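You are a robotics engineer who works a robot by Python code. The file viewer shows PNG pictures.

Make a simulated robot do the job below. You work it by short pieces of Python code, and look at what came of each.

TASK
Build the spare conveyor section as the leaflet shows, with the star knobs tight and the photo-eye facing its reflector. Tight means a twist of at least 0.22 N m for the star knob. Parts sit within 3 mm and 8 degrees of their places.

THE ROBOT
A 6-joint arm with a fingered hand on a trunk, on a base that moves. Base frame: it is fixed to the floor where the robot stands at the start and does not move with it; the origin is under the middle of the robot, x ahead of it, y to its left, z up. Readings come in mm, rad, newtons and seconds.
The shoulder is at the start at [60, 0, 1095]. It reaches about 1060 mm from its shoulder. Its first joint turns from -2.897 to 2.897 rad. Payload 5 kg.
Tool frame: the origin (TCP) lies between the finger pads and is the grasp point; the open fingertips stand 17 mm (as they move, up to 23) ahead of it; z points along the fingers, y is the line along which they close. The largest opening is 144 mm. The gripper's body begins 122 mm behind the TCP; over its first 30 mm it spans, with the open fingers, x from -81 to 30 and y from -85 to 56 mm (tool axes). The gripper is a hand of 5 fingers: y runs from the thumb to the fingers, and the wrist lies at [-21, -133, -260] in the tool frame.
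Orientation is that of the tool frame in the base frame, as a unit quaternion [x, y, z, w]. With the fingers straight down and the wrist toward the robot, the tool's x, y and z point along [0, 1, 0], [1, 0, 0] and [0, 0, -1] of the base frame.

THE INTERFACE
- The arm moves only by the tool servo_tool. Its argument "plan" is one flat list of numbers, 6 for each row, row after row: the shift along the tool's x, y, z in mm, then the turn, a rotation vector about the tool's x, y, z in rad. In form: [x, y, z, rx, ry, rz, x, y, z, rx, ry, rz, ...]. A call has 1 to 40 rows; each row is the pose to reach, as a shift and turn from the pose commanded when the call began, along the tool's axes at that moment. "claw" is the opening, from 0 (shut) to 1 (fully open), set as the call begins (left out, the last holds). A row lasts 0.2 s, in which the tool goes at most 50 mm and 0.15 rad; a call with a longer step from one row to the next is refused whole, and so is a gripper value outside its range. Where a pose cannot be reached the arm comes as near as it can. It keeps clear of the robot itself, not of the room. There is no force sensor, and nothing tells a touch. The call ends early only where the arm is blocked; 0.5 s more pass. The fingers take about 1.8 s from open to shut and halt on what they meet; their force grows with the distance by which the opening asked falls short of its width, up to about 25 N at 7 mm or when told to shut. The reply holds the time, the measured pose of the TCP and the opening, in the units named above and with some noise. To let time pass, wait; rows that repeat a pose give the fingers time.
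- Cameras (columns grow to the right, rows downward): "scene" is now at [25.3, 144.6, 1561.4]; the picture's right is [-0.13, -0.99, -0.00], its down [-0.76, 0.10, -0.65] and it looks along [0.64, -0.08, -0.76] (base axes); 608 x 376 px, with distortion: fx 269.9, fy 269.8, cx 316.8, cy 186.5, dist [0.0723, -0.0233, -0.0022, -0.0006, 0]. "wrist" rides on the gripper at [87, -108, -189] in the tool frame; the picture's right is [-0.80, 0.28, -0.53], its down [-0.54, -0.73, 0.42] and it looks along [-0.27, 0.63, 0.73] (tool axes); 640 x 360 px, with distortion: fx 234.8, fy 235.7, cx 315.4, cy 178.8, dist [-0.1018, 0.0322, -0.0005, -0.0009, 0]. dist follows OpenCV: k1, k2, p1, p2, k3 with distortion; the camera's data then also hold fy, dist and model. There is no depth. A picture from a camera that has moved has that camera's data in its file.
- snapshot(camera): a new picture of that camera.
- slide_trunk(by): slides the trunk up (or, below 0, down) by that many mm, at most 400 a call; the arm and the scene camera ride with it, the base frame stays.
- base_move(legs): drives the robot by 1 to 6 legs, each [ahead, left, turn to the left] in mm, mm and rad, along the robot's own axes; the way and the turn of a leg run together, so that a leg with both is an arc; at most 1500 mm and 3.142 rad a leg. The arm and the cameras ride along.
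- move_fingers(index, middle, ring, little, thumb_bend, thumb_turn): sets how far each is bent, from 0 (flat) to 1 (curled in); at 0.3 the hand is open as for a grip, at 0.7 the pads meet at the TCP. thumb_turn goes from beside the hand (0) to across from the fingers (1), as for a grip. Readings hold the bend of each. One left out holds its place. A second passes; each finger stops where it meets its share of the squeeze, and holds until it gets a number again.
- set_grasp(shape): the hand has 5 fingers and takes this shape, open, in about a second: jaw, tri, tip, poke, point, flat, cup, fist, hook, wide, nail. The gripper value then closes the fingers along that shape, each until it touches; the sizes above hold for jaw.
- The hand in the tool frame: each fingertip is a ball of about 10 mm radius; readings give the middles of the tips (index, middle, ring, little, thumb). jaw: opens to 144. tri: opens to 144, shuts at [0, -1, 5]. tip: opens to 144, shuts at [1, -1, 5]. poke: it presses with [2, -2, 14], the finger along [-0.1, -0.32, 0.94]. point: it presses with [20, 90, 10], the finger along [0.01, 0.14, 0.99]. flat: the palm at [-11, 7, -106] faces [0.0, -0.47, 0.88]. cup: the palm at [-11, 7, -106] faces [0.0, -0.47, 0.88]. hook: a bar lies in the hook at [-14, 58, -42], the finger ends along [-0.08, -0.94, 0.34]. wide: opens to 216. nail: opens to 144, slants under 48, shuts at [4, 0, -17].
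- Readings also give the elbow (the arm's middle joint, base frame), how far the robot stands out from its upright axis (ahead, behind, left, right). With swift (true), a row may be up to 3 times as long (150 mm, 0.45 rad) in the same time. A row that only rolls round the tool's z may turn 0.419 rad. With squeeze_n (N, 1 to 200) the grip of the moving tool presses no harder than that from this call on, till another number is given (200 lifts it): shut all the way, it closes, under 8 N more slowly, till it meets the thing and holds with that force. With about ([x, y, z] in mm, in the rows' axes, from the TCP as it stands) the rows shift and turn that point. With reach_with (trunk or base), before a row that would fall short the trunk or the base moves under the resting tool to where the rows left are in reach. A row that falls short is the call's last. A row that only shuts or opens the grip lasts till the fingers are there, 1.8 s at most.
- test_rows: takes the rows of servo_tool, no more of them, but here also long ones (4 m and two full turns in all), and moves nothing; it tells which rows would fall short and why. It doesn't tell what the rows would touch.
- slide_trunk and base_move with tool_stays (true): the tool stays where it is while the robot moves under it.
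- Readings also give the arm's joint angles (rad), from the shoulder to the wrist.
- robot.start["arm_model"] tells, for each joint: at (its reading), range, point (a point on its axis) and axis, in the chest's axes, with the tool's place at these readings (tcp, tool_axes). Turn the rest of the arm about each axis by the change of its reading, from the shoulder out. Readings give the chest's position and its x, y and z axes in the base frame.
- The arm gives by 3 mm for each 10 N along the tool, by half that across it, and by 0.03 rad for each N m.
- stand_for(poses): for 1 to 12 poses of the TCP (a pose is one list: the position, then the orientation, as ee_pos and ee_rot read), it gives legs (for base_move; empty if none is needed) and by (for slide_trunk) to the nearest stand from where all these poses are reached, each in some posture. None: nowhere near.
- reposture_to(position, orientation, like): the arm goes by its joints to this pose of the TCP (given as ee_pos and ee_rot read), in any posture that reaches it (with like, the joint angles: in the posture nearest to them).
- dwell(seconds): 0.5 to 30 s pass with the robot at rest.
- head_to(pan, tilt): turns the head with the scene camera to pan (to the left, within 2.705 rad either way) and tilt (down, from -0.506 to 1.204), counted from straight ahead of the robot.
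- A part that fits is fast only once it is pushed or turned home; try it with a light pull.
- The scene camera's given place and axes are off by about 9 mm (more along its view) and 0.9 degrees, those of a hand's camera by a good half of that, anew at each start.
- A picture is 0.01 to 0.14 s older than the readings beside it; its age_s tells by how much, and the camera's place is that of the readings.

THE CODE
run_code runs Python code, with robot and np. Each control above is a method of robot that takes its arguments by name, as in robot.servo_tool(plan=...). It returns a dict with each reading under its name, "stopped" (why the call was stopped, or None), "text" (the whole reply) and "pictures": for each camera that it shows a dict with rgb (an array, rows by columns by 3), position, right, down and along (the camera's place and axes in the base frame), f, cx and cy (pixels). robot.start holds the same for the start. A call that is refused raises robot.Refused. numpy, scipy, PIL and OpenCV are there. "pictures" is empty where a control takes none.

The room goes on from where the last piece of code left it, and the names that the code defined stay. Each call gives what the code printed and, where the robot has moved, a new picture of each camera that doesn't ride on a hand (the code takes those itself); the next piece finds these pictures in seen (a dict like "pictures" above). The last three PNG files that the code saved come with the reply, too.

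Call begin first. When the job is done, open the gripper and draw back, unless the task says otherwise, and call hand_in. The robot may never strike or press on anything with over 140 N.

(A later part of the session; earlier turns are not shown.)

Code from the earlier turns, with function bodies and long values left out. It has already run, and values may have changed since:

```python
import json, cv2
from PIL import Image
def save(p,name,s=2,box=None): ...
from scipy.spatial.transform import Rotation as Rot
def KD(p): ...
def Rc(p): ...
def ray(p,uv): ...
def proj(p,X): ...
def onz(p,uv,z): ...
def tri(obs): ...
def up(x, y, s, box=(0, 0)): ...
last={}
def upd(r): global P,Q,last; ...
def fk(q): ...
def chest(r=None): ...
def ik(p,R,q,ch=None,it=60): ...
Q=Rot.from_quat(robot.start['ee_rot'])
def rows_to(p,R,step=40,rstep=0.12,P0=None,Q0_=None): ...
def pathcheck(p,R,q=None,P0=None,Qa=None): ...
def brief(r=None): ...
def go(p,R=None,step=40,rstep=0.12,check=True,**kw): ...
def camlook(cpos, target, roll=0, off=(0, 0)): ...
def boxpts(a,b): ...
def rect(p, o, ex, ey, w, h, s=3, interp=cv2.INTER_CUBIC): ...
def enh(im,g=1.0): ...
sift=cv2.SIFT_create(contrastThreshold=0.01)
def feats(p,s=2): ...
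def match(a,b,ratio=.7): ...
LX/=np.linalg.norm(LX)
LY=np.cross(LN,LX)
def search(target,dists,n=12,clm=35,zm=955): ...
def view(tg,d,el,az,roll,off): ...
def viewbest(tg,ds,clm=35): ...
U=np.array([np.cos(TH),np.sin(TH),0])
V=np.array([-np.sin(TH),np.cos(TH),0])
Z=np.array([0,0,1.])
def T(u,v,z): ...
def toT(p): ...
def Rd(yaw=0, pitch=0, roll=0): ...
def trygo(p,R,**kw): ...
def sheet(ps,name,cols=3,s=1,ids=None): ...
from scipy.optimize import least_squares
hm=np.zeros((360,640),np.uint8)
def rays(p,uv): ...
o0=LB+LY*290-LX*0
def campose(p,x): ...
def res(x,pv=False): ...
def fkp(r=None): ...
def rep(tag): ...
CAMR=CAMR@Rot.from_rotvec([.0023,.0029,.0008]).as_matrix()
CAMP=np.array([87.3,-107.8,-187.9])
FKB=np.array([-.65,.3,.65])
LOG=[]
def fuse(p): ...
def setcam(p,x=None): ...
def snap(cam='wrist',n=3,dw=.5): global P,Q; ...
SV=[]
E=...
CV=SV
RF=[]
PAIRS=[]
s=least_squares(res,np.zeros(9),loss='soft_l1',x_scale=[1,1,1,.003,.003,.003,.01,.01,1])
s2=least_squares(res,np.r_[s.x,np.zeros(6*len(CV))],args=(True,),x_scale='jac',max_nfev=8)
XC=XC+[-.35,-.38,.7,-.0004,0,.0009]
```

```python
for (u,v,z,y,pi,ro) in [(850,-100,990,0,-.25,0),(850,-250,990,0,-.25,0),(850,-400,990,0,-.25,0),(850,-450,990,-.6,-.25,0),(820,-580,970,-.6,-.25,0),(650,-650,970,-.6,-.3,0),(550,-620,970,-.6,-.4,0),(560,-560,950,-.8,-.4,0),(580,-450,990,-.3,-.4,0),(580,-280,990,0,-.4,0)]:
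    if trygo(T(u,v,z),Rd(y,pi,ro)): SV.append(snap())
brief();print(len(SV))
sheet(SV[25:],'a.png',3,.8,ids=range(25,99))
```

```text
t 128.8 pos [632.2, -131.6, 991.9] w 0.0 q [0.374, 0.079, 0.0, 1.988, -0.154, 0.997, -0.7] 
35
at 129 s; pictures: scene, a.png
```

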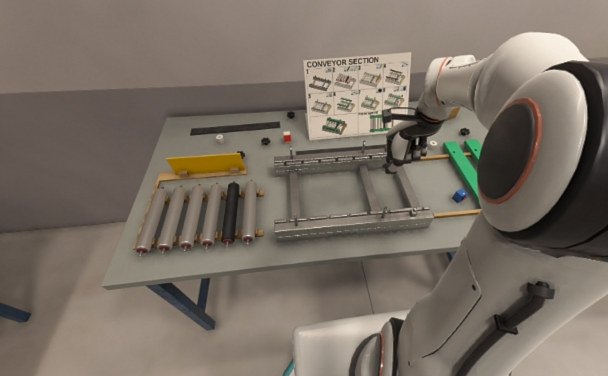

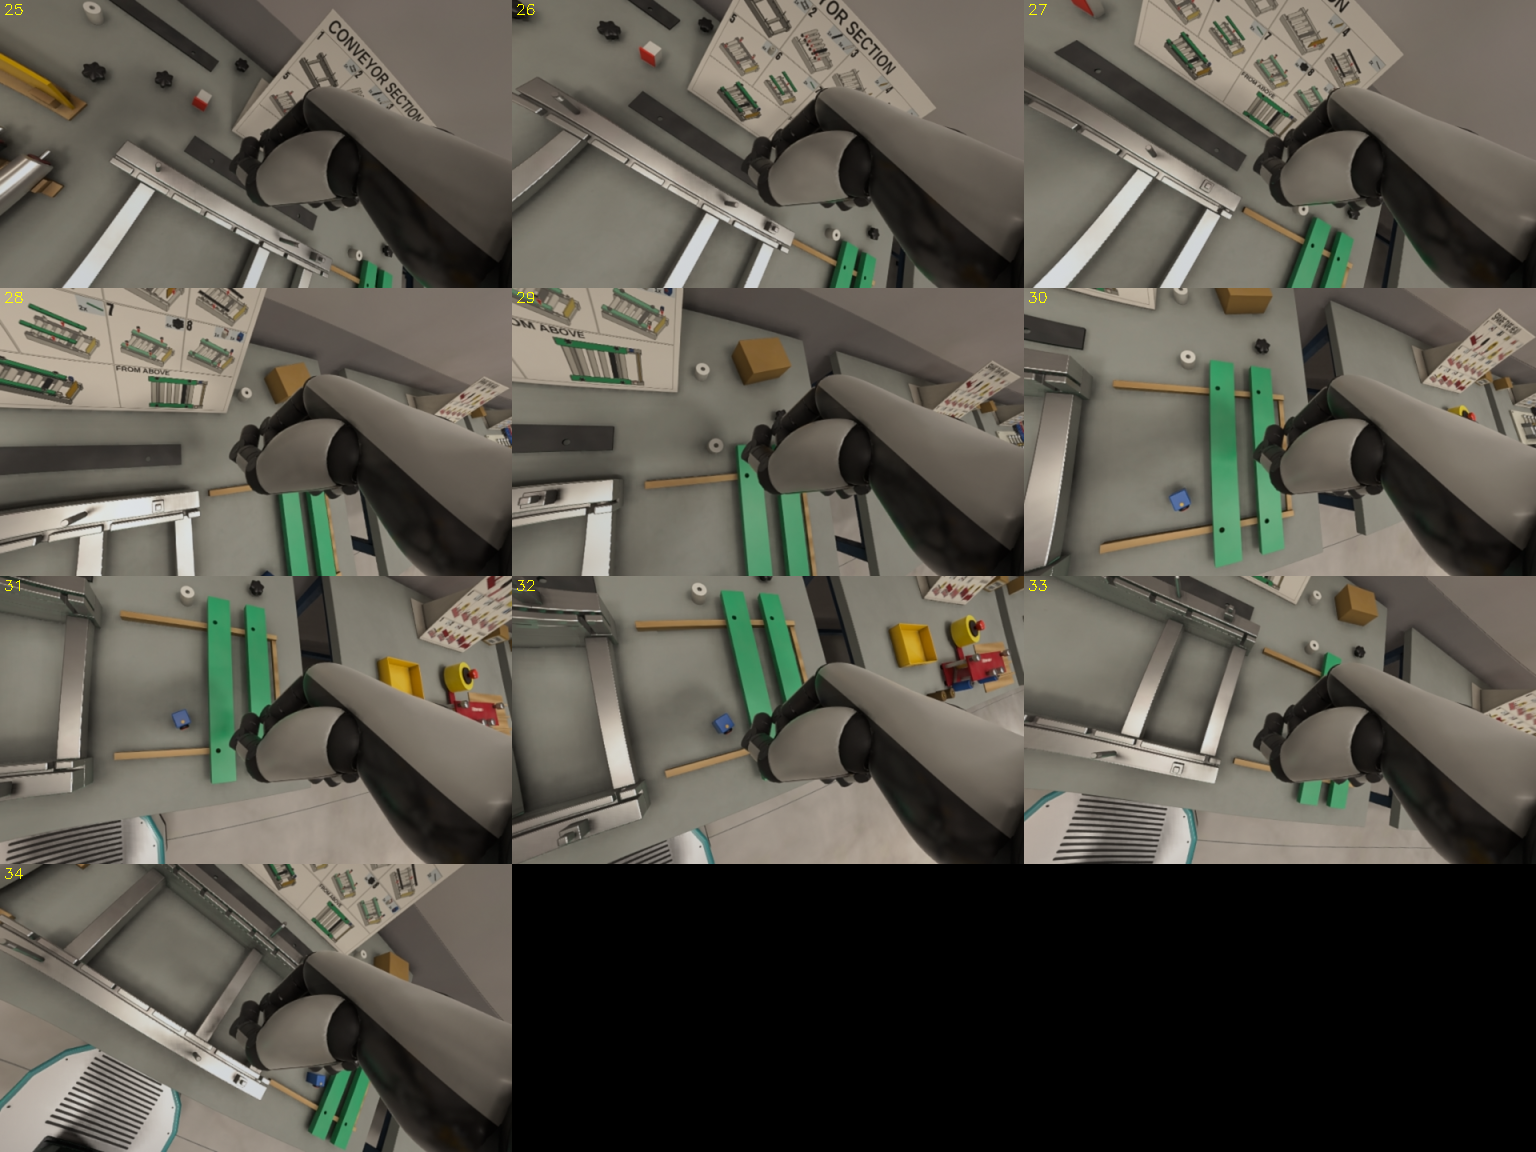

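```python
def ortho(p,uc,vc,z,hu,hv,s=2,grid=0,gain=1.):
    im=rect(p,T(uc+hu,vc+hv,z),-V,-U,2*hv,2*hu,s)
    if gain!=1: im=(255*np.clip(im/255.*gain,0,1)**.8).astype(np.uint8)
    if grid: im=ticks(im,uc+hu,vc+hv,s,grid)
    return im
def ticks(im,top,left,s,g,sx=-1):
    im=np.ascontiguousarray(im).copy();h,w=im.shape[:2]
    us=np.arange(np.ceil((top-h/s)/g)*g,top+1e-6,g)
    vs=np.arange(np.ceil((left-w/s)/g)*g,left+1e-6,g) if sx<0 else np.arange(np.ceil(left/g)*g,left+w/s,g)
    for u in us:
        y=int(round((top-u)*s));cv2.putText(im,'%d'%u,(2,y+4),0,.38,(0,255,255),1)
        for v in vs:
            x=int(round((v-left)*s*sx));cv2.line(im,(x-2,y),(x+2,y),(255,0,255),1);cv2.line(im,(x,y-2),(x,y+2),(255,0,255),1)
    for v in vs: cv2.putText(im,'%d'%v,(int((v-left)*s*sx)-14,h-4),0,.38,(0,255,255),1)
    return im
def vis(p,X,m=6):
    c=(np.array(X,float)-p['position'])@Rc(p)
    if c[2]<30 or (c[0]/c[2])**2+(c[1]/c[2])**2>3.5: return False
    x,y=proj(p,X)[0]
    return m<x<640-m and m<y<360-m and hm[int(y),int(x)]==0
def best(X,views=None,n=6,m=12):
    views=SV if views is None else views
    c=[(np.linalg.norm(X-p['position'])**2/abs(p['position'][2]-X[2]),k) for k,p in enumerate(views) if vis(p,X,m)]
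    return [k for d,k in sorted(c)[:n]]
def sweep(ps,uc,vc,hu,hv,zs,s=1.5):
    sc=[]
    for z in zs:
        ims=[]
        for p in ps:
            g=cv2.cvtColor(ortho(p,uc,vc,z,hu,hv,s),cv2.COLOR_RGB2GRAY).astype(np.float32);g=cv2.GaussianBlur(g,(0,0),1);g-=g.mean();ims.append(g.ravel()/(np.linalg.norm(g)+1e-6))
        ims=np.array(ims);n=len(ps);sc.append(((ims@ims.T).sum()-n)/(n*n-n))
    k=int(np.argmax(sc));return zs[k],round(float(sc[k]),2)
def mosaic(views,uc,vc,z,hu,hv,s=1,grid=50):
    out=None
    us,vs=np.meshgrid(uc+hu-np.arange(int(2*hu*s))/s,vc+hv-np.arange(int(2*hv*s))/s,indexing='ij')
    bw=np.zeros(us.shape)
    for p in views:
        im=ortho(p,uc,vc,z,hu,hv,s);pm=dict(p);pm['rgb']=255-hm;m=ortho(pm,uc,vc,z,hu,hv,s)>250
        c=toT(p['position']);w=m/(1+(us-c[0])**2+(vs-c[1])**2)
        if out is None: out=np.zeros_like(im)
        out[w>bw]=im[w>bw];bw=np.maximum(bw,w)
    return ticks((255*np.clip(out/255.*1.2,0,1)**.8).astype(np.uint8),uc+hu,vc+hv,s,grid)
Image.fromarray(mosaic(SV,850,-150,800,420,740,1.2)).save('a.png')
```

```text
at 129 s; pictures: a.png
```

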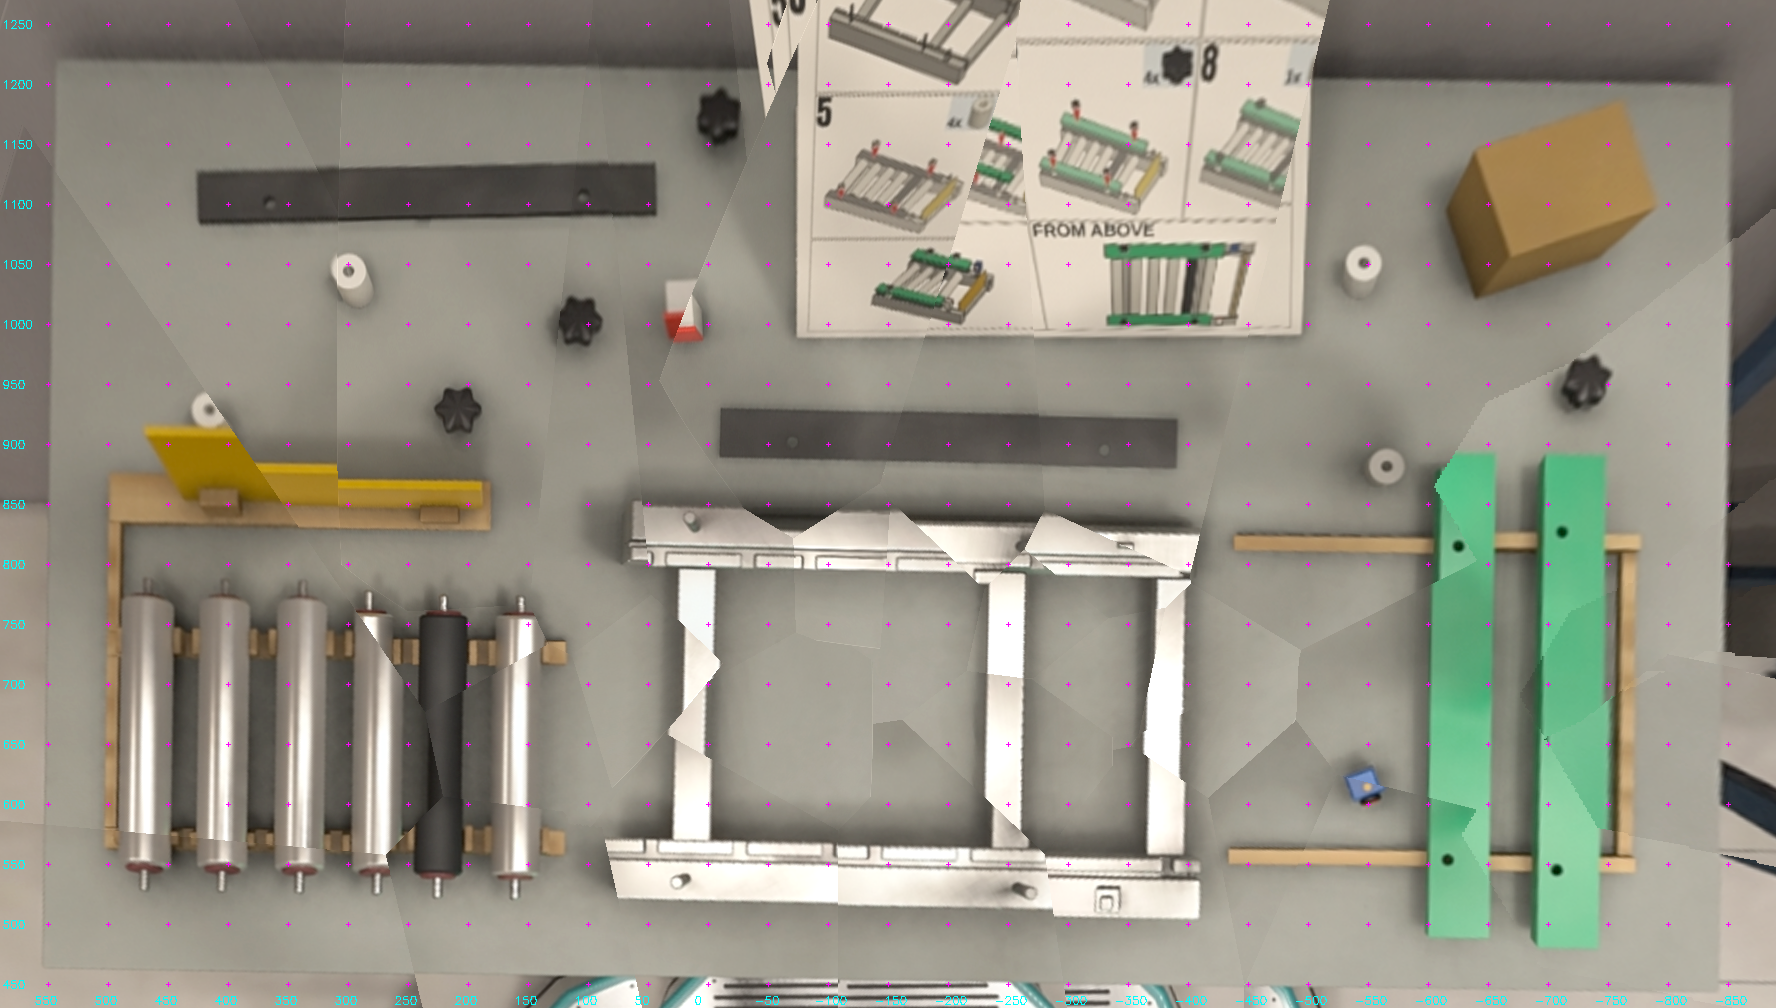

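```python
zs=np.arange(795,880,1.)
for n,u,v,hu,hv in [('strip1L',910,-15,30,20),('strip1R',900,-388,30,20),('strip2R',1105,48,30,20),('strip2L',1095,415,30,20),('stick1',818,-445,15,20),('stick2',557,-440,15,20),('g1hole',815,-622,12,12),('g1hole2',556,-612,12,12),('g2hole',820,-703,12,12),('rackR',850,185,30,12),('leafBL',990,-75,15,15)]:
    b=best(T(u,v,815),n=5);print(n,b,sweep([SV[k] for k in b],u,v,hu,hv,zs))
def multi(X,hu,hv,s,name,views=None,n=6,cols=3,g=10,ks=None,gain=1.2):
    views=SV if views is None else views
    ks=ks or best(T(*X),views,n)
    sheet([ortho(views[k],*X,hu,hv,s,g,gain) for k in ks],name,cols,ids=ks)
multi((818,-335,870),45,100,4,'a.png',cols=2,g=20,gain=1)
```

```text
strip1L [25, 12, 24, 26, 14] (np.float64(799.0), 0.91)
strip1R [28, 29, 27, 8, 6] (np.float64(799.0), 0.97)
strip2R [25, 0, 14, 26, 9] (np.float64(801.0), 0.99)
strip2L [1, 24, 22, 2, 21] (np.float64(801.0), 0.97)
stick1 [29, 28, 27, 7, 6] (np.float64(812.0), 0.48)
stick2 [32, 31, 33, 30, 34] (np.float64(813.0), 0.62)
g1hole [29, 30, 32, 31, 7] (np.float64(829.0), 0.96)
g1hole2 [31, 30, 34, 19] (np.float64(830.0), 0.98)
g2hole [30, 31, 32, 27, 8] (np.float64(829.0), 0.97)
rackR [24, 0, 1, 23, 2] (np.float64(807.0), 0.62)
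leafBL [12, 25, 26, 14, 2] (np.float64(813.0), 0.85)
at 129 s; pictures: a.png
```

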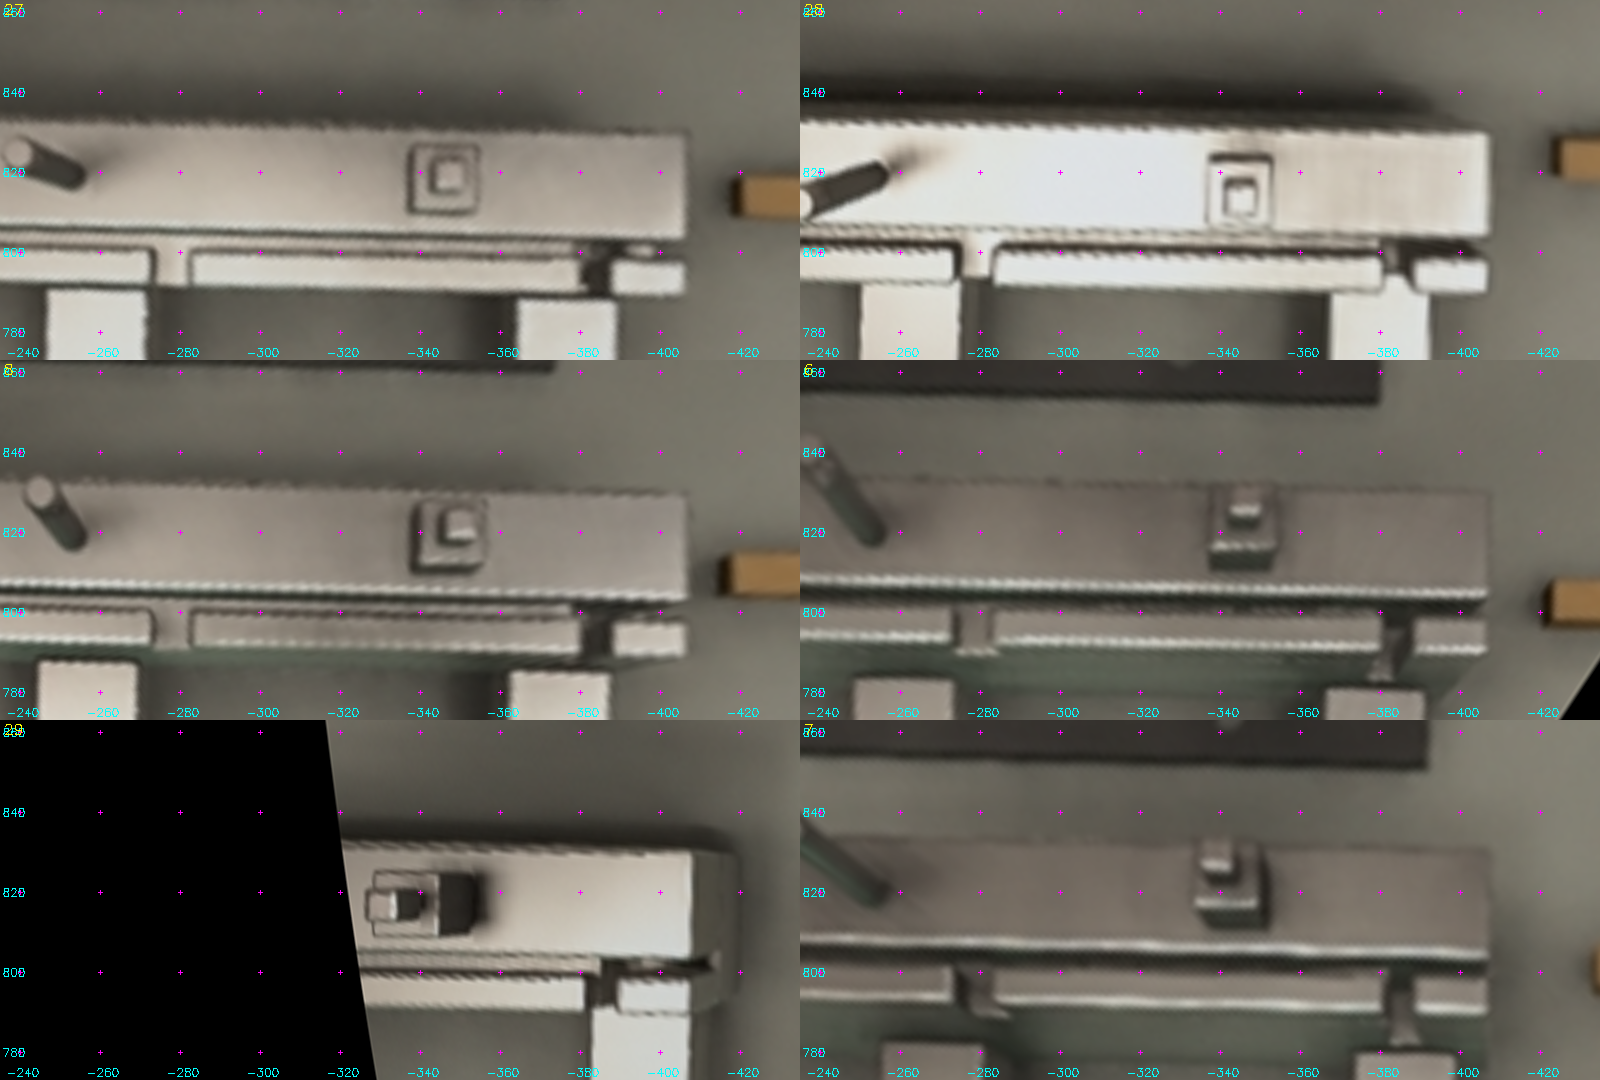

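```python
multi((822,0,868),35,80,4,'a.png',cols=2,g=20,gain=1,n=4)
multi((545,0,868),35,80,4,'b.png',cols=2,g=20,gain=1,n=4)
multi((535,-335,868),35,100,4,'c.png',cols=2,g=20,gain=1,n=4)
```

```text
at 129 s; pictures: a.png, b.png, c.png
```

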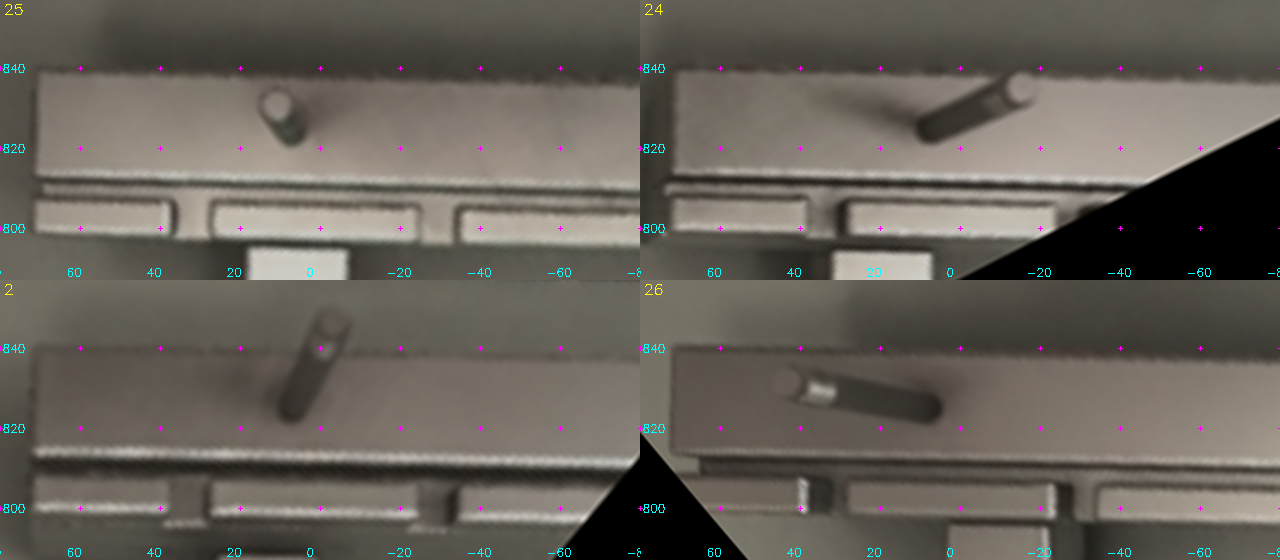

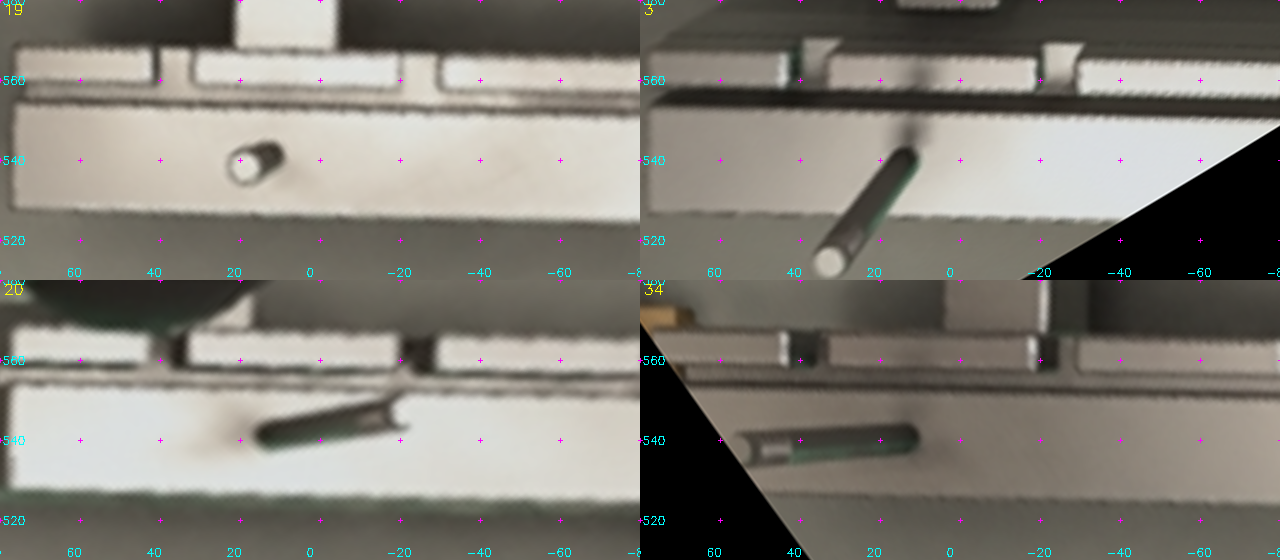

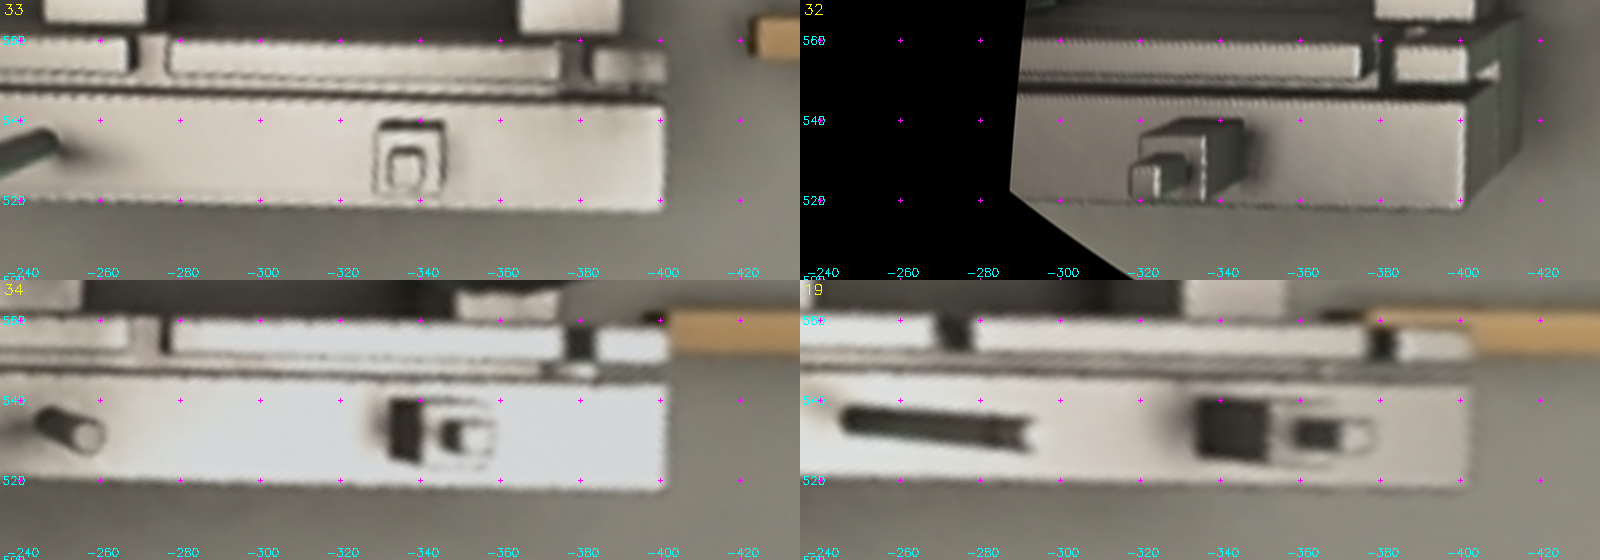

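```python
def trio(z,obs,views=None):
    views=SV if views is None else views
    X,e=tri([(views[k],proj(views[k],T(u,v,z))[0]) for k,u,v in obs]);return toT(X),e
print('studFL',trio(868,[(25,831,10.8),(24,835,-15),(2,846,-3.3),(26,831,43)]))
print('studNL',trio(868,[(19,538.3,19),(3,514.7,32.8),(34,537.5,55)]))
print('pegN',trio(868,[(33,527.5,-336.3),(32,524.5,-321),(34,530.5,-353.5)]))
print('blkN',trio(868,[(33,529.5,-336.7),(32,528,-328),(34,531,-349)]))
print('pegF',trio(870,[(27,819,-347),(28,813,-345),(29,816.5,-330.3),(8,822,-350)]))
print('studFR',trio(870,[(27,824.8,-239.3),(8,830,-245)]))
print('studNR',trio(868,[(34,531,-257),(19,531,-295)]))
ORG=T(680.25,-119.75,0);TH=0.247-0.0203
U=np.array([np.cos(TH),np.sin(TH),0]);V=np.array([-np.sin(TH),np.cos(TH),0])
def T(u,v,z): return ORG+U*u+V*v+Z*z
def toT(p): p=np.array(p,float)-ORG;return np.stack([p@U,p@V,p[...,2]],-1)
def brief(r=None):
    r=r or last
    print('t',r['t'],'T',toT(P),'w',r['width'],'q',np.round(r['joint angles'],2).tolist(),'STOP '+str(r['stopped']) if r['stopped'] else '')
print(toT(last['chest position']))
multi((-32,330,830),135,130,3,'a.png',cols=2,g=20,gain=1,ks=[20,23,19,22])
```

```text
studFL (array([824.4,   7.3, 924. ]), [0.5, 0.5, 0.1, 0.3])
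studNL (array([540.7,  12.9, 924.7]), [0.5, 0.7, 0.5])
pegN (array([ 532.8, -338.6,  900.4]), [0.4, 0.3, 0.1])
blkN (array([ 532.9, -338.8,  889.7]), [0.6, 0.6, 0.5])
pegF (array([ 816.7, -344.8,  899.9]), [0.5, 0.3, 0.2, 0.2])
studFR (array([ 818.9, -253.1,  926.3]), [0.3, 0.3])
studNR (array([ 535.2, -246.8,  926.4]), [0.0, 0.0])
[-596.5  -37.9 1095.4]
at 129 s; pictures: a.png
```

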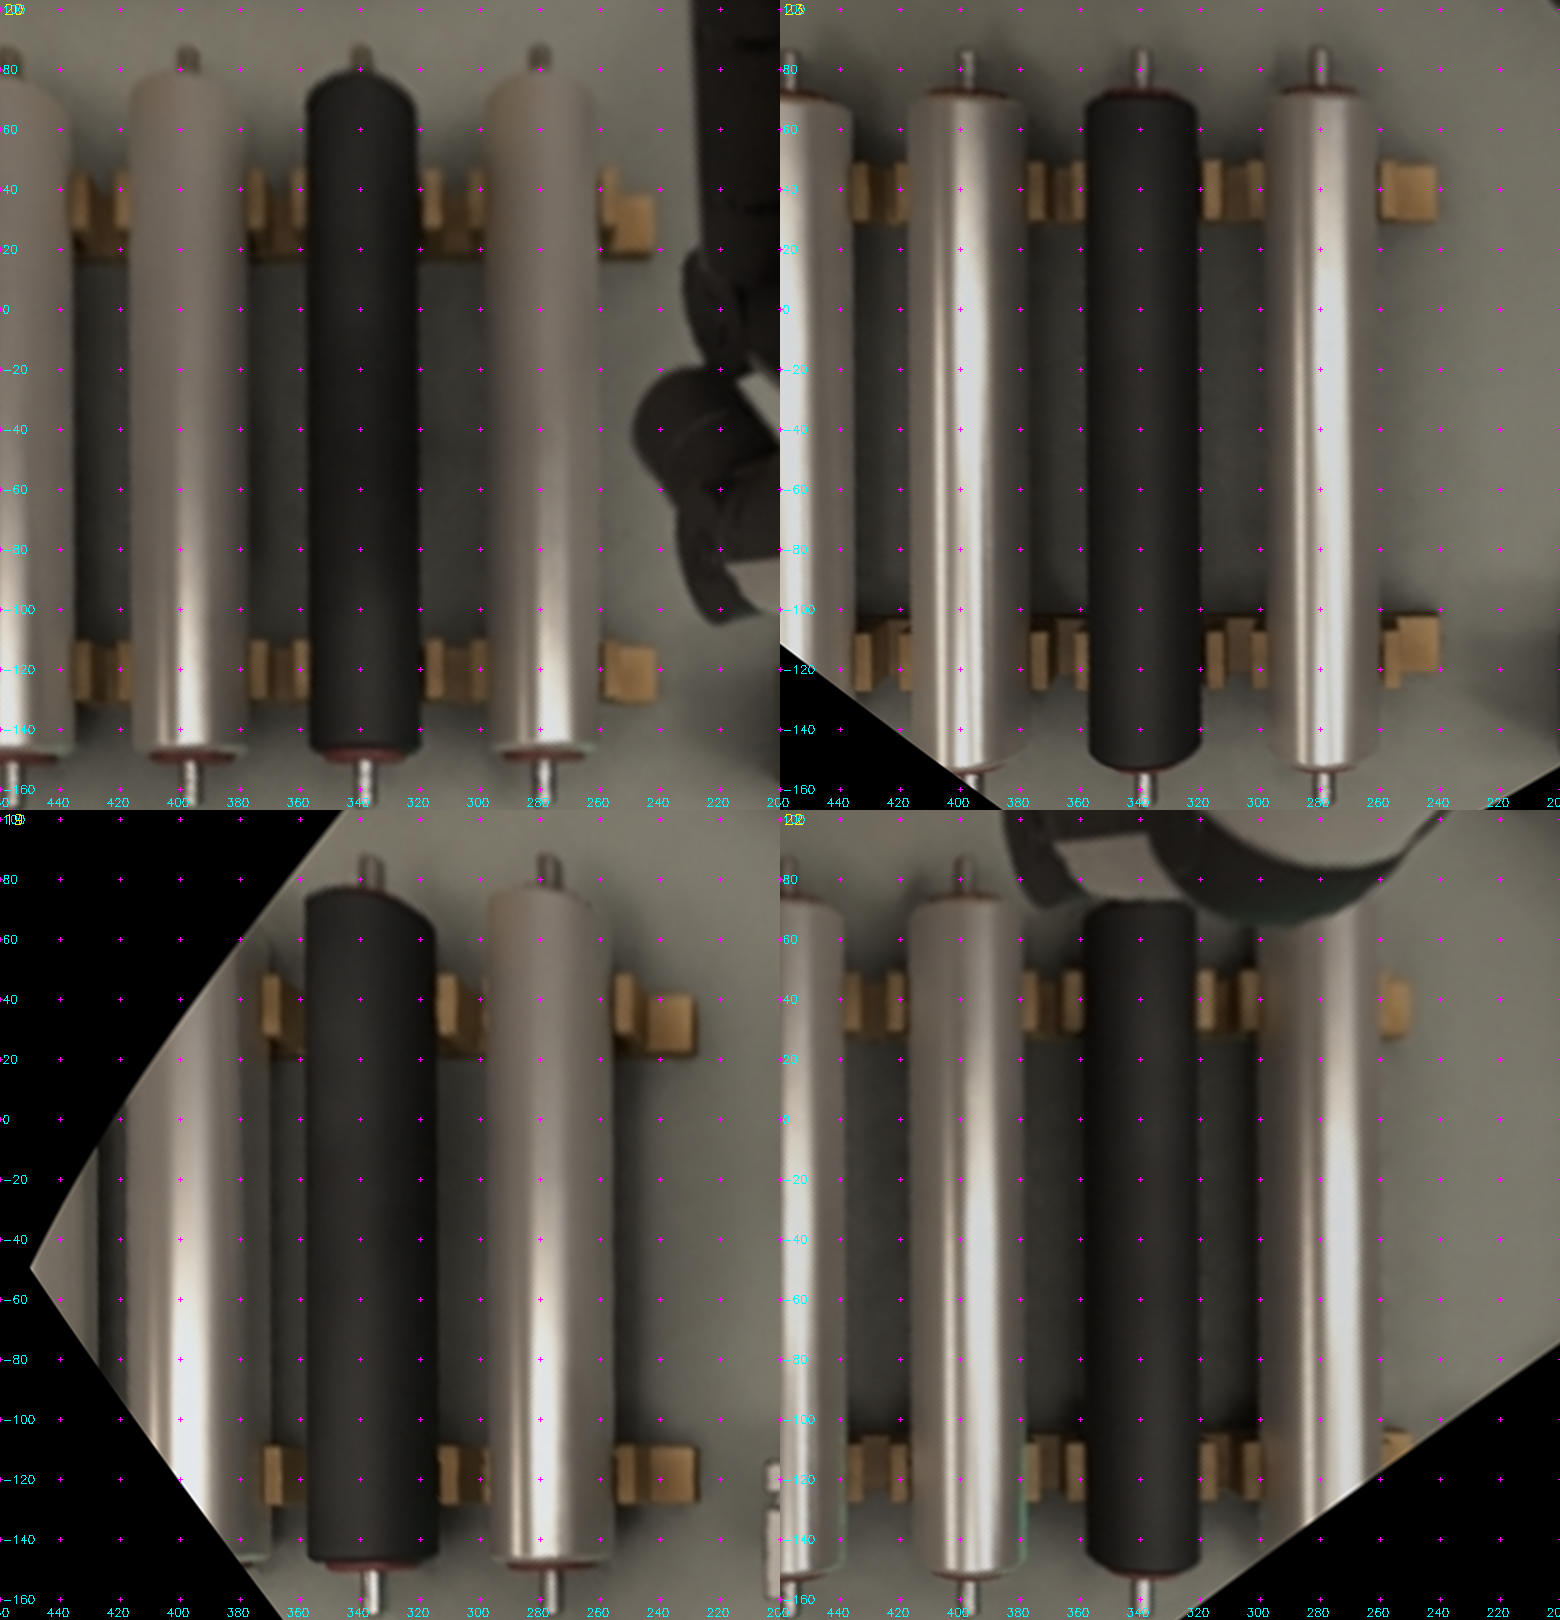

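```python
def grip(w,n=1,**kw):
    r=upd(robot.servo_tool(plan=[0,0,0,0,0,0]*n,claw=float(np.clip(w/144.,0,1)),**kw));return r
def hand(): print(last['shape'],last['width'],last['bend'],last['fingertips'])
trygo(T(-60,0,1100),Rd(0.5,-.1))
trygo(T(-120,150,1150),Rd(1.57))
brief()
ims=[];ws=[]
for sh,wd in [('tri',44),('jaw',44),('nail',44),('tip',30)]:
    upd(robot.set_grasp(shape=sh));grip(wd);p=snap();hand();s=snap('scene',dw=0)
    c=proj(s,P+[0,0,50])[0].astype(int)
    ims.append(cv2.resize(s['rgb'][max(0,c[1]-60):c[1]+60,c[0]-70:c[0]+70],None,fx=3,fy=3,interpolation=cv2.INTER_CUBIC))
    ws.append(cv2.resize(p['rgb'][110:290,200:410],None,fx=2,fy=2,interpolation=cv2.INTER_CUBIC))
sheet(ims+ws,'a.png',4)
```

```text
t 133.6 T [-118.6  148.1 1148.8] w 0.0 q [-0.08, -0.02, 0.0, 1.78, 0.18, 1.62, -2.08] 
tri 41.8 [0.57, 0.58, 0.95, 0.96, 0.59, 1.0] [[12.2, 32.2, 6.0], [-12.2, 32.8, 5.5], [-35.1, -9.9, -79.3], [-52.0, -11.0, -88.9], [-0.6, -34.0, 4.8]]
jaw 45.8 [0.58, 0.58, 0.57, 0.57, 0.57, 1.0] [[7.8, 31.9, 5.0], [-16.1, 31.9, 6.4], [-39.2, 32.5, 1.5], [-59.7, 36.1, -16.8], [0.0, -32.9, 3.7]]
nail 42.7 [0.68, 0.93, 0.95, 0.96, 0.48, 1.0] [[1.4, 31.9, -15.6], [-12.7, -5.3, -67.8], [-35.8, -10.4, -78.4], [-51.4, -10.9, -87.1], [2.1, -34.4, -17.3]]
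tip 31.1 [0.62, 0.93, 0.95, 0.96, 0.62, 1.0] [[0.6, 23.8, 5.1], [-12.7, -5.3, -67.8], [-35.5, -9.9, -78.4], [-50.6, -11.7, -87.2], [-0.2, -27.3, 3.9]]
at 148 s; pictures: scene, a.png
```

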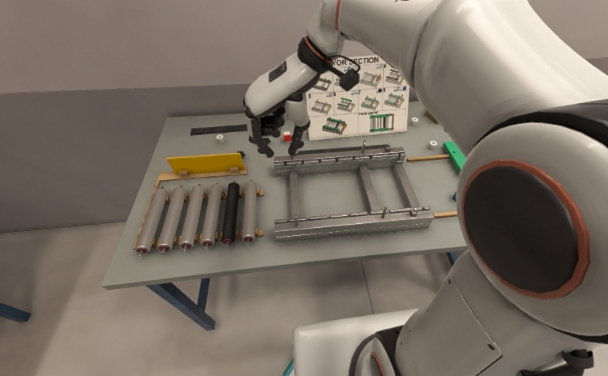

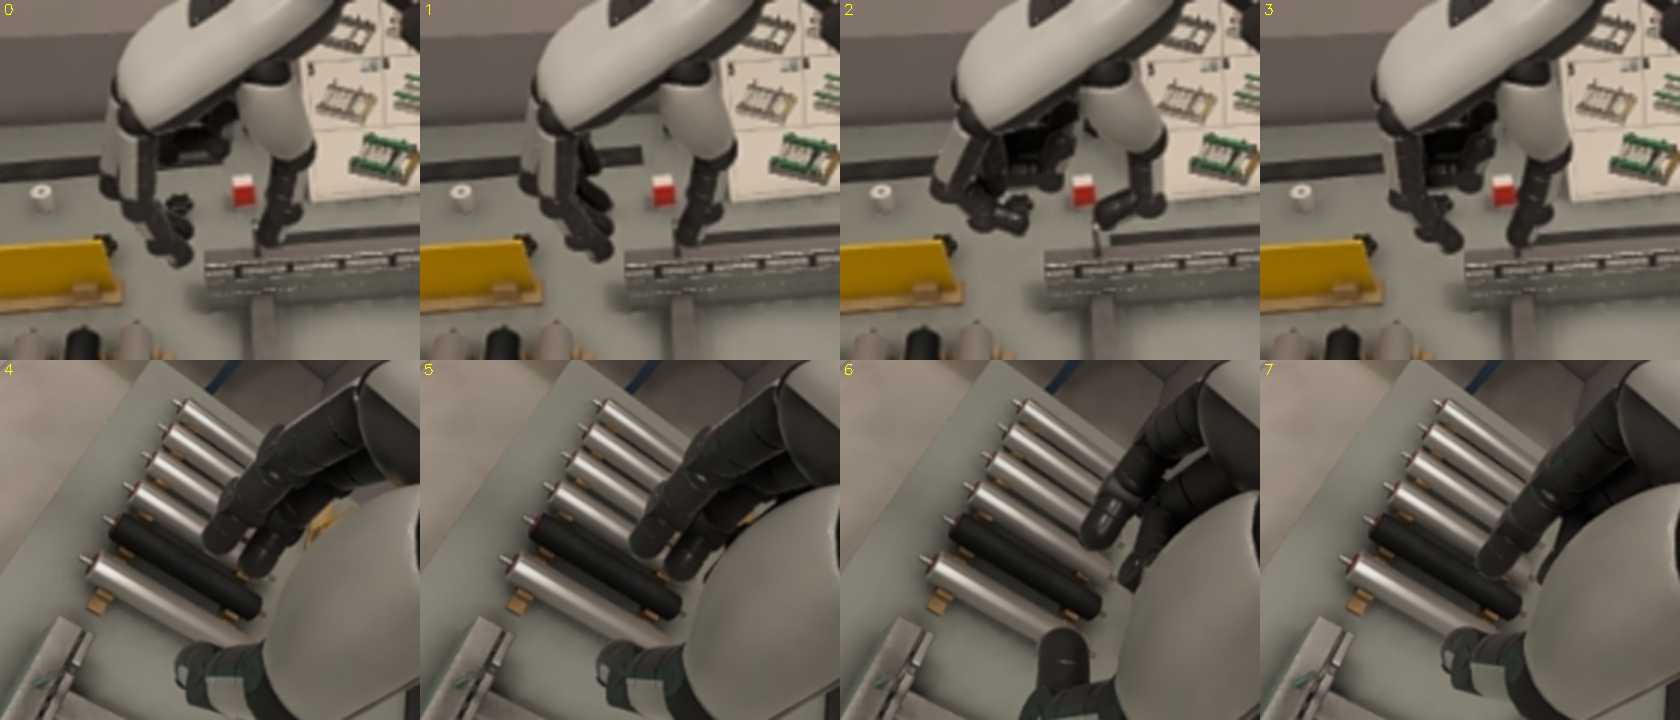

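```python
print(trio(830,[(20,-165,278.8),(19,-164.5,276.7)]),trio(830,[(23,87.5,280),(19,88.5,277),(20,88,280)]),trio(830,[(23,87.5,339.5),(19,88,336.2),(20,88,339.7)]))
for n,u,v,hu,hv in [('bar1',0,125,8,25),('bar2',0,-135,8,25),('bar3',0,-260,8,25)]:
    b=best(T(u,v,825),n=5);print(n,b,sweep([SV[k] for k in b],u,v,hu,hv,zs))
for v in (280,575):
    print(v,ik(T(-39,v,828),Rd(np.pi/2,.38),last['joint angles'])[0].round(2).tolist(),pathcheck(T(-39,v,828),Rd(np.pi/2,.38)))
for v in (-155,-31,155):
    for pi in (-.38,-.25):
        print(v,pi,pathcheck(T(0,v,865),Rd(np.pi/2,pi)),pathcheck(T(0,v,965),Rd(np.pi/2,pi)))
multi((0,-60,868),165,260,2.5,'a.png',cols=1,g=50,gain=1,ks=[4])
```

```text
(array([-164.9,  278.7,  825.9]), [0.0, 0.0]) (array([ 89.5, 279.5, 827. ]), [1.4, 1.3, 0.7]) (array([ 89.5, 339.6, 826.6]), [1.3, 1.3, 0.9])
bar1 [3, 25, 19, 23, 0] (np.float64(829.0), 0.97)
bar2 [6, 4, 27, 34, 33] (np.float64(830.0), 0.9)
bar3 [32, 7, 5, 33, 27] (np.float64(829.0), 0.96)
280 [-0.15, 0.72, 0.0, 1.82, 1.04, 1.21, -2.76] (array([-0.1,  0.7,  0. ,  1.8,  1. ,  1.2, -2.8]), 0.0, 0.08)
575 [-0.61, 0.97, 0.0, 1.32, 1.26, 0.88, -2.3] (array([-0.6,  1. ,  0. ,  1.3,  1.3,  0.9, -2.3]), 0.0, 0.08)
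-155 -0.38 (array([ 0.3,  0.6,  0. ,  1.6, -0. ,  1.2, -2.3]), 0.0, 0.05) (array([ 0.3,  0.5,  0. ,  1.6, -0.1,  1.4, -2.3]), 0.0, 0.05)
-155 -0.25 (array([ 0.4,  0.6,  0. ,  1.6,  0.1,  1.3, -2.5]), 0.0, 0.06) (array([ 0.4,  0.5,  0. ,  1.5, -0.1,  1.5, -2.5]), 0.0, 0.05)
-31 -0.38 (array([ 0.1,  0.5,  0. ,  1.7,  0. ,  1.1, -2.1]), 0.0, 0.06) (array([ 0.1,  0.4,  0. ,  1.6, -0.1,  1.3, -2.1]), 0.0, 0.05)
-31 -0.25 (array([ 0.1,  0.5,  0. ,  1.7,  0.2,  1.2, -2.3]), 0.0, 0.06) (array([ 0.1,  0.4,  0. ,  1.6,  0. ,  1.4, -2.3]), 0.0, 0.05)
155 -0.38 (array([-0.3,  0.6,  0. ,  1.6,  0.1,  1. , -1.8]), 0.0, 0.07) (array([-0.3,  0.5,  0. ,  1.5, -0.1,  1.3, -1.8]), 0.0, 0.07)
155 -0.25 (array([-0.2,  0.6,  0. ,  1.7,  0.2,  1. , -1.9]), 0.0, 0.06) (array([-0.2,  0.4,  0. ,  1.6,  0.1,  1.3, -1.9]), 0.0, 0.06)
at 148 s; pictures: a.png
```

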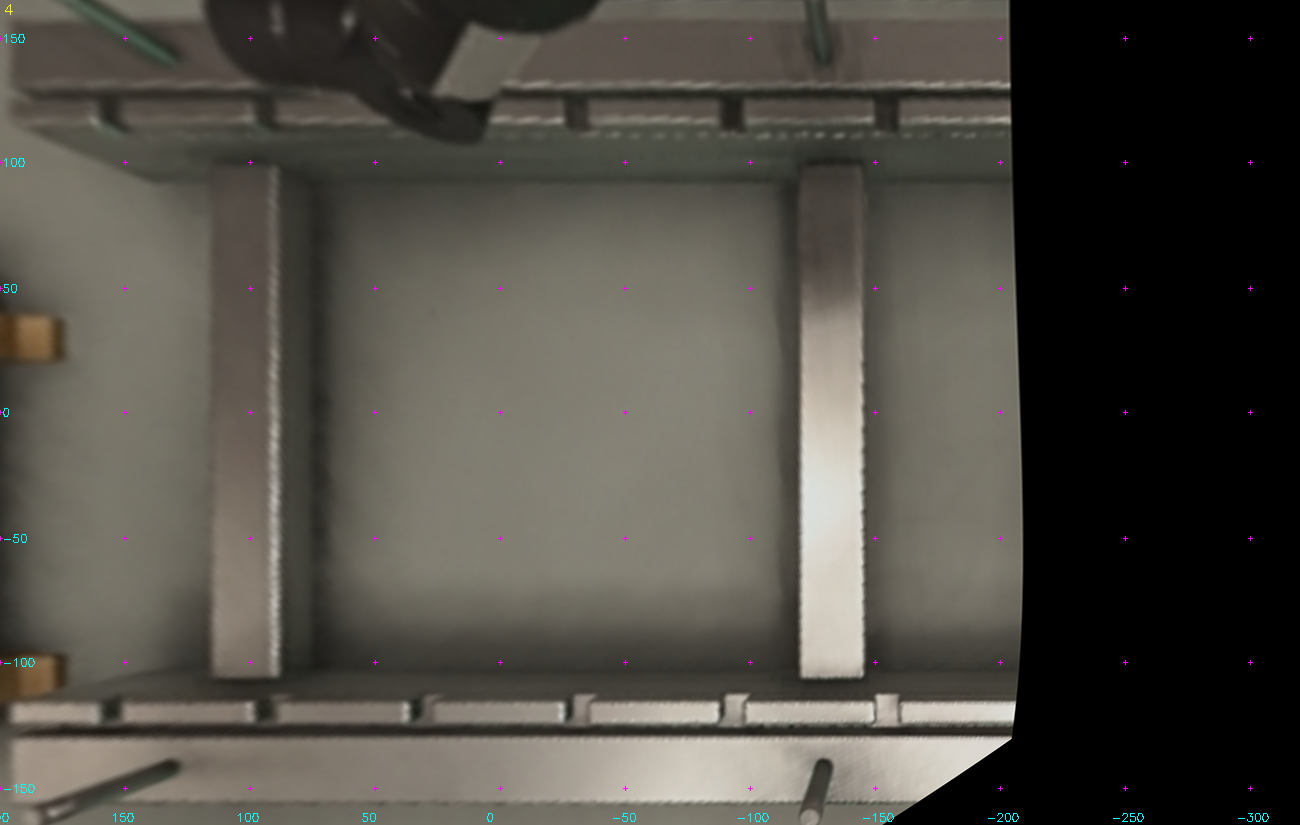

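```python
def dT(d): return U*d[0]+V*d[1]+Z*d[2]
def meas(): return snap(n=1)
def goto(p,R=None,tol=.7,it=2,**kw):
    R=Q if R is None else R
    go(p,R,**kw)
    for i in range(it):
        meas()
        if np.linalg.norm(P-p)<tol and (Q.inv()*R).magnitude()<.003: break
        go(p,R,check=False)
    else: meas()
def mv(d=(0,0,0),rv=(0,0,0),about=None,step=40,rstep=.12,**kw):
    dR=Rot.from_rotvec(dT(rv));a=P if about is None else np.array(about,float)
    return go(a+dR.apply(P-a)+dT(d),dR*Q,step=step,rstep=rstep,check=False,**kw)
def crop(p,X,r=60,s=4,ry=None):
    ry=ry or r
    c=proj(p,X)[0];M=np.array([[s,0,(r-c[0])*s],[0,s,(ry-c[1])*s]],float)
    return cv2.warpAffine(p['rgb'],M,(2*r*s,2*ry*s),flags=cv2.INTER_CUBIC),M
def bright(im,g=1.3,ga=.75): return (255*np.clip(im/255.*g,0,1)**ga).astype(np.uint8)
upd(robot.set_grasp(shape='tri'));grip(47)
RP=Rd(np.pi/2,.38)
c=T(-39,279.3,826);tp=c-RP.apply([0,-.6,4])
go(tp-RP.apply([0,0,45])+Z*60,RP)
goto(tp-RP.apply([0,0,35]),RP);brief();hand()
p=snap();s=snap('scene',dw=0)
sheet([ortho(p,-39,300,826,140,80,3,20,1.2),bright(crop(s,c+Z*30,50,8)[0])],'a.png',2)
```

```text
t 156.7 T [-39.3 266.2 862.2] w 43.6 q [-0.13, 0.64, 0.0, 1.85, 0.98, 1.24, -2.72] 
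tri 43.6 [0.57, 0.57, 0.95, 0.96, 0.58, 1.0] [[13.1, 33.5, 5.9], [-12.6, 32.8, 5.7], [-35.5, -9.9, -78.4], [-52.4, -12.6, -86.4], [0.7, -33.6, 4.4]]
at 157 s; pictures: scene, a.png
```

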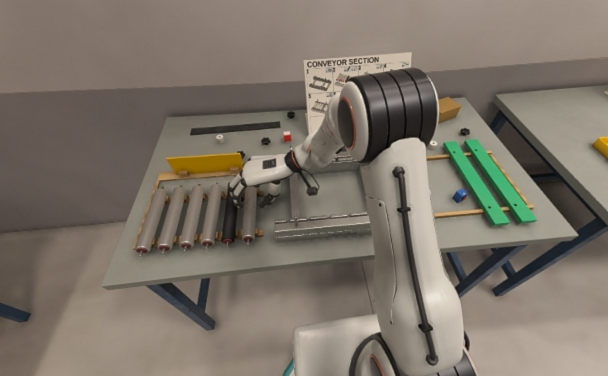

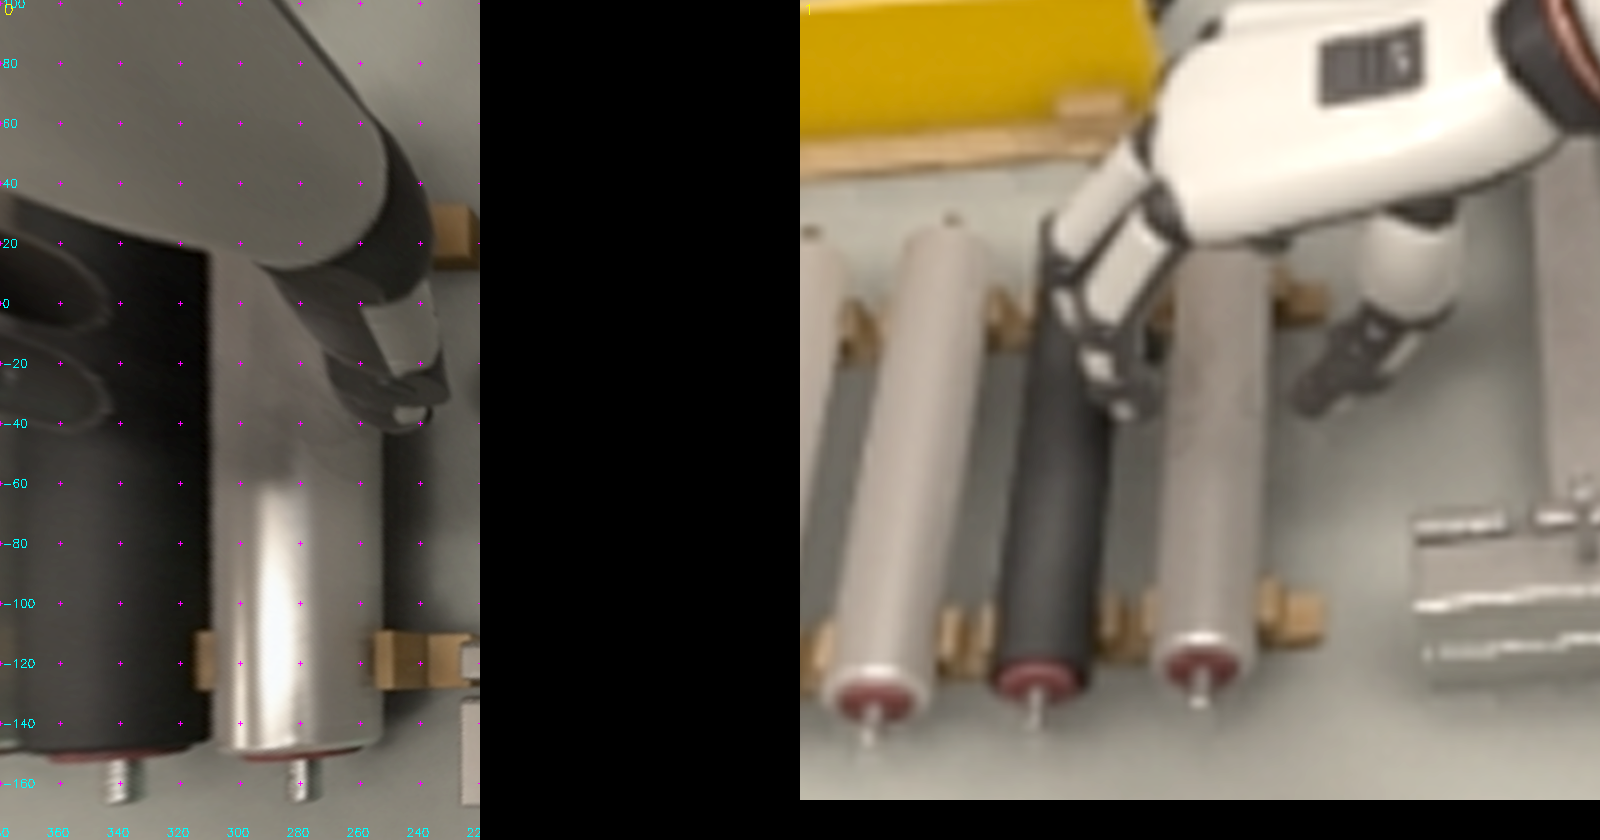

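```python
go(tp,RP,step=12);meas();brief();hand()
grip(0);meas();brief();hand()
G0=(P.copy(),Q)
mv((0,0,30),step=8);p=snap();brief();hand()
s=snap('scene',dw=0)
sheet([ortho(p,-39,300,856,140,80,3,20,1.2),bright(crop(s,c+Z*30,50,8)[0])],'a.png',2)
```

```text
t 158.6 T [-38.8 278.3 831.5] w 43.6 q [-0.15, 0.71, 0.0, 1.83, 1.04, 1.22, -2.76] 
tri 43.6 [0.57, 0.57, 0.95, 0.96, 0.58, 1.0] [[13.1, 33.5, 5.9], [-12.6, 32.8, 5.7], [-35.5, -9.9, -78.4], [-52.4, -12.6, -86.4], [-0.4, -34.2, 5.0]]
t 161.1 T [-39.3 278.4 831.6] w 32.2 q [-0.15, 0.7, 0.0, 1.83, 1.04, 1.22, -2.76] 
tri 32.2 [0.62, 0.62, 1.0, 1.0, 0.61, 1.0] [[12.9, 24.7, 5.0], [-12.7, 24.5, 5.1], [-35.4, -6.8, -93.0], [-51.8, -8.8, -100.0], [-0.2, -28.1, 3.6]]
t 162.9 T [-38.8 280.  861.3] w 32.2 q [-0.15, 0.65, 0.0, 1.83, 1.0, 1.23, -2.7] 
tri 32.2 [0.62, 0.62, 1.0, 1.0, 0.61, 1.0] [[12.9, 24.7, 5.0], [-12.7, 24.5, 5.1], [-35.4, -6.8, -93.0], [-51.8, -8.8, -100.0], [-0.2, -28.1, 3.6]]
at 163 s; pictures: scene, a.png
```

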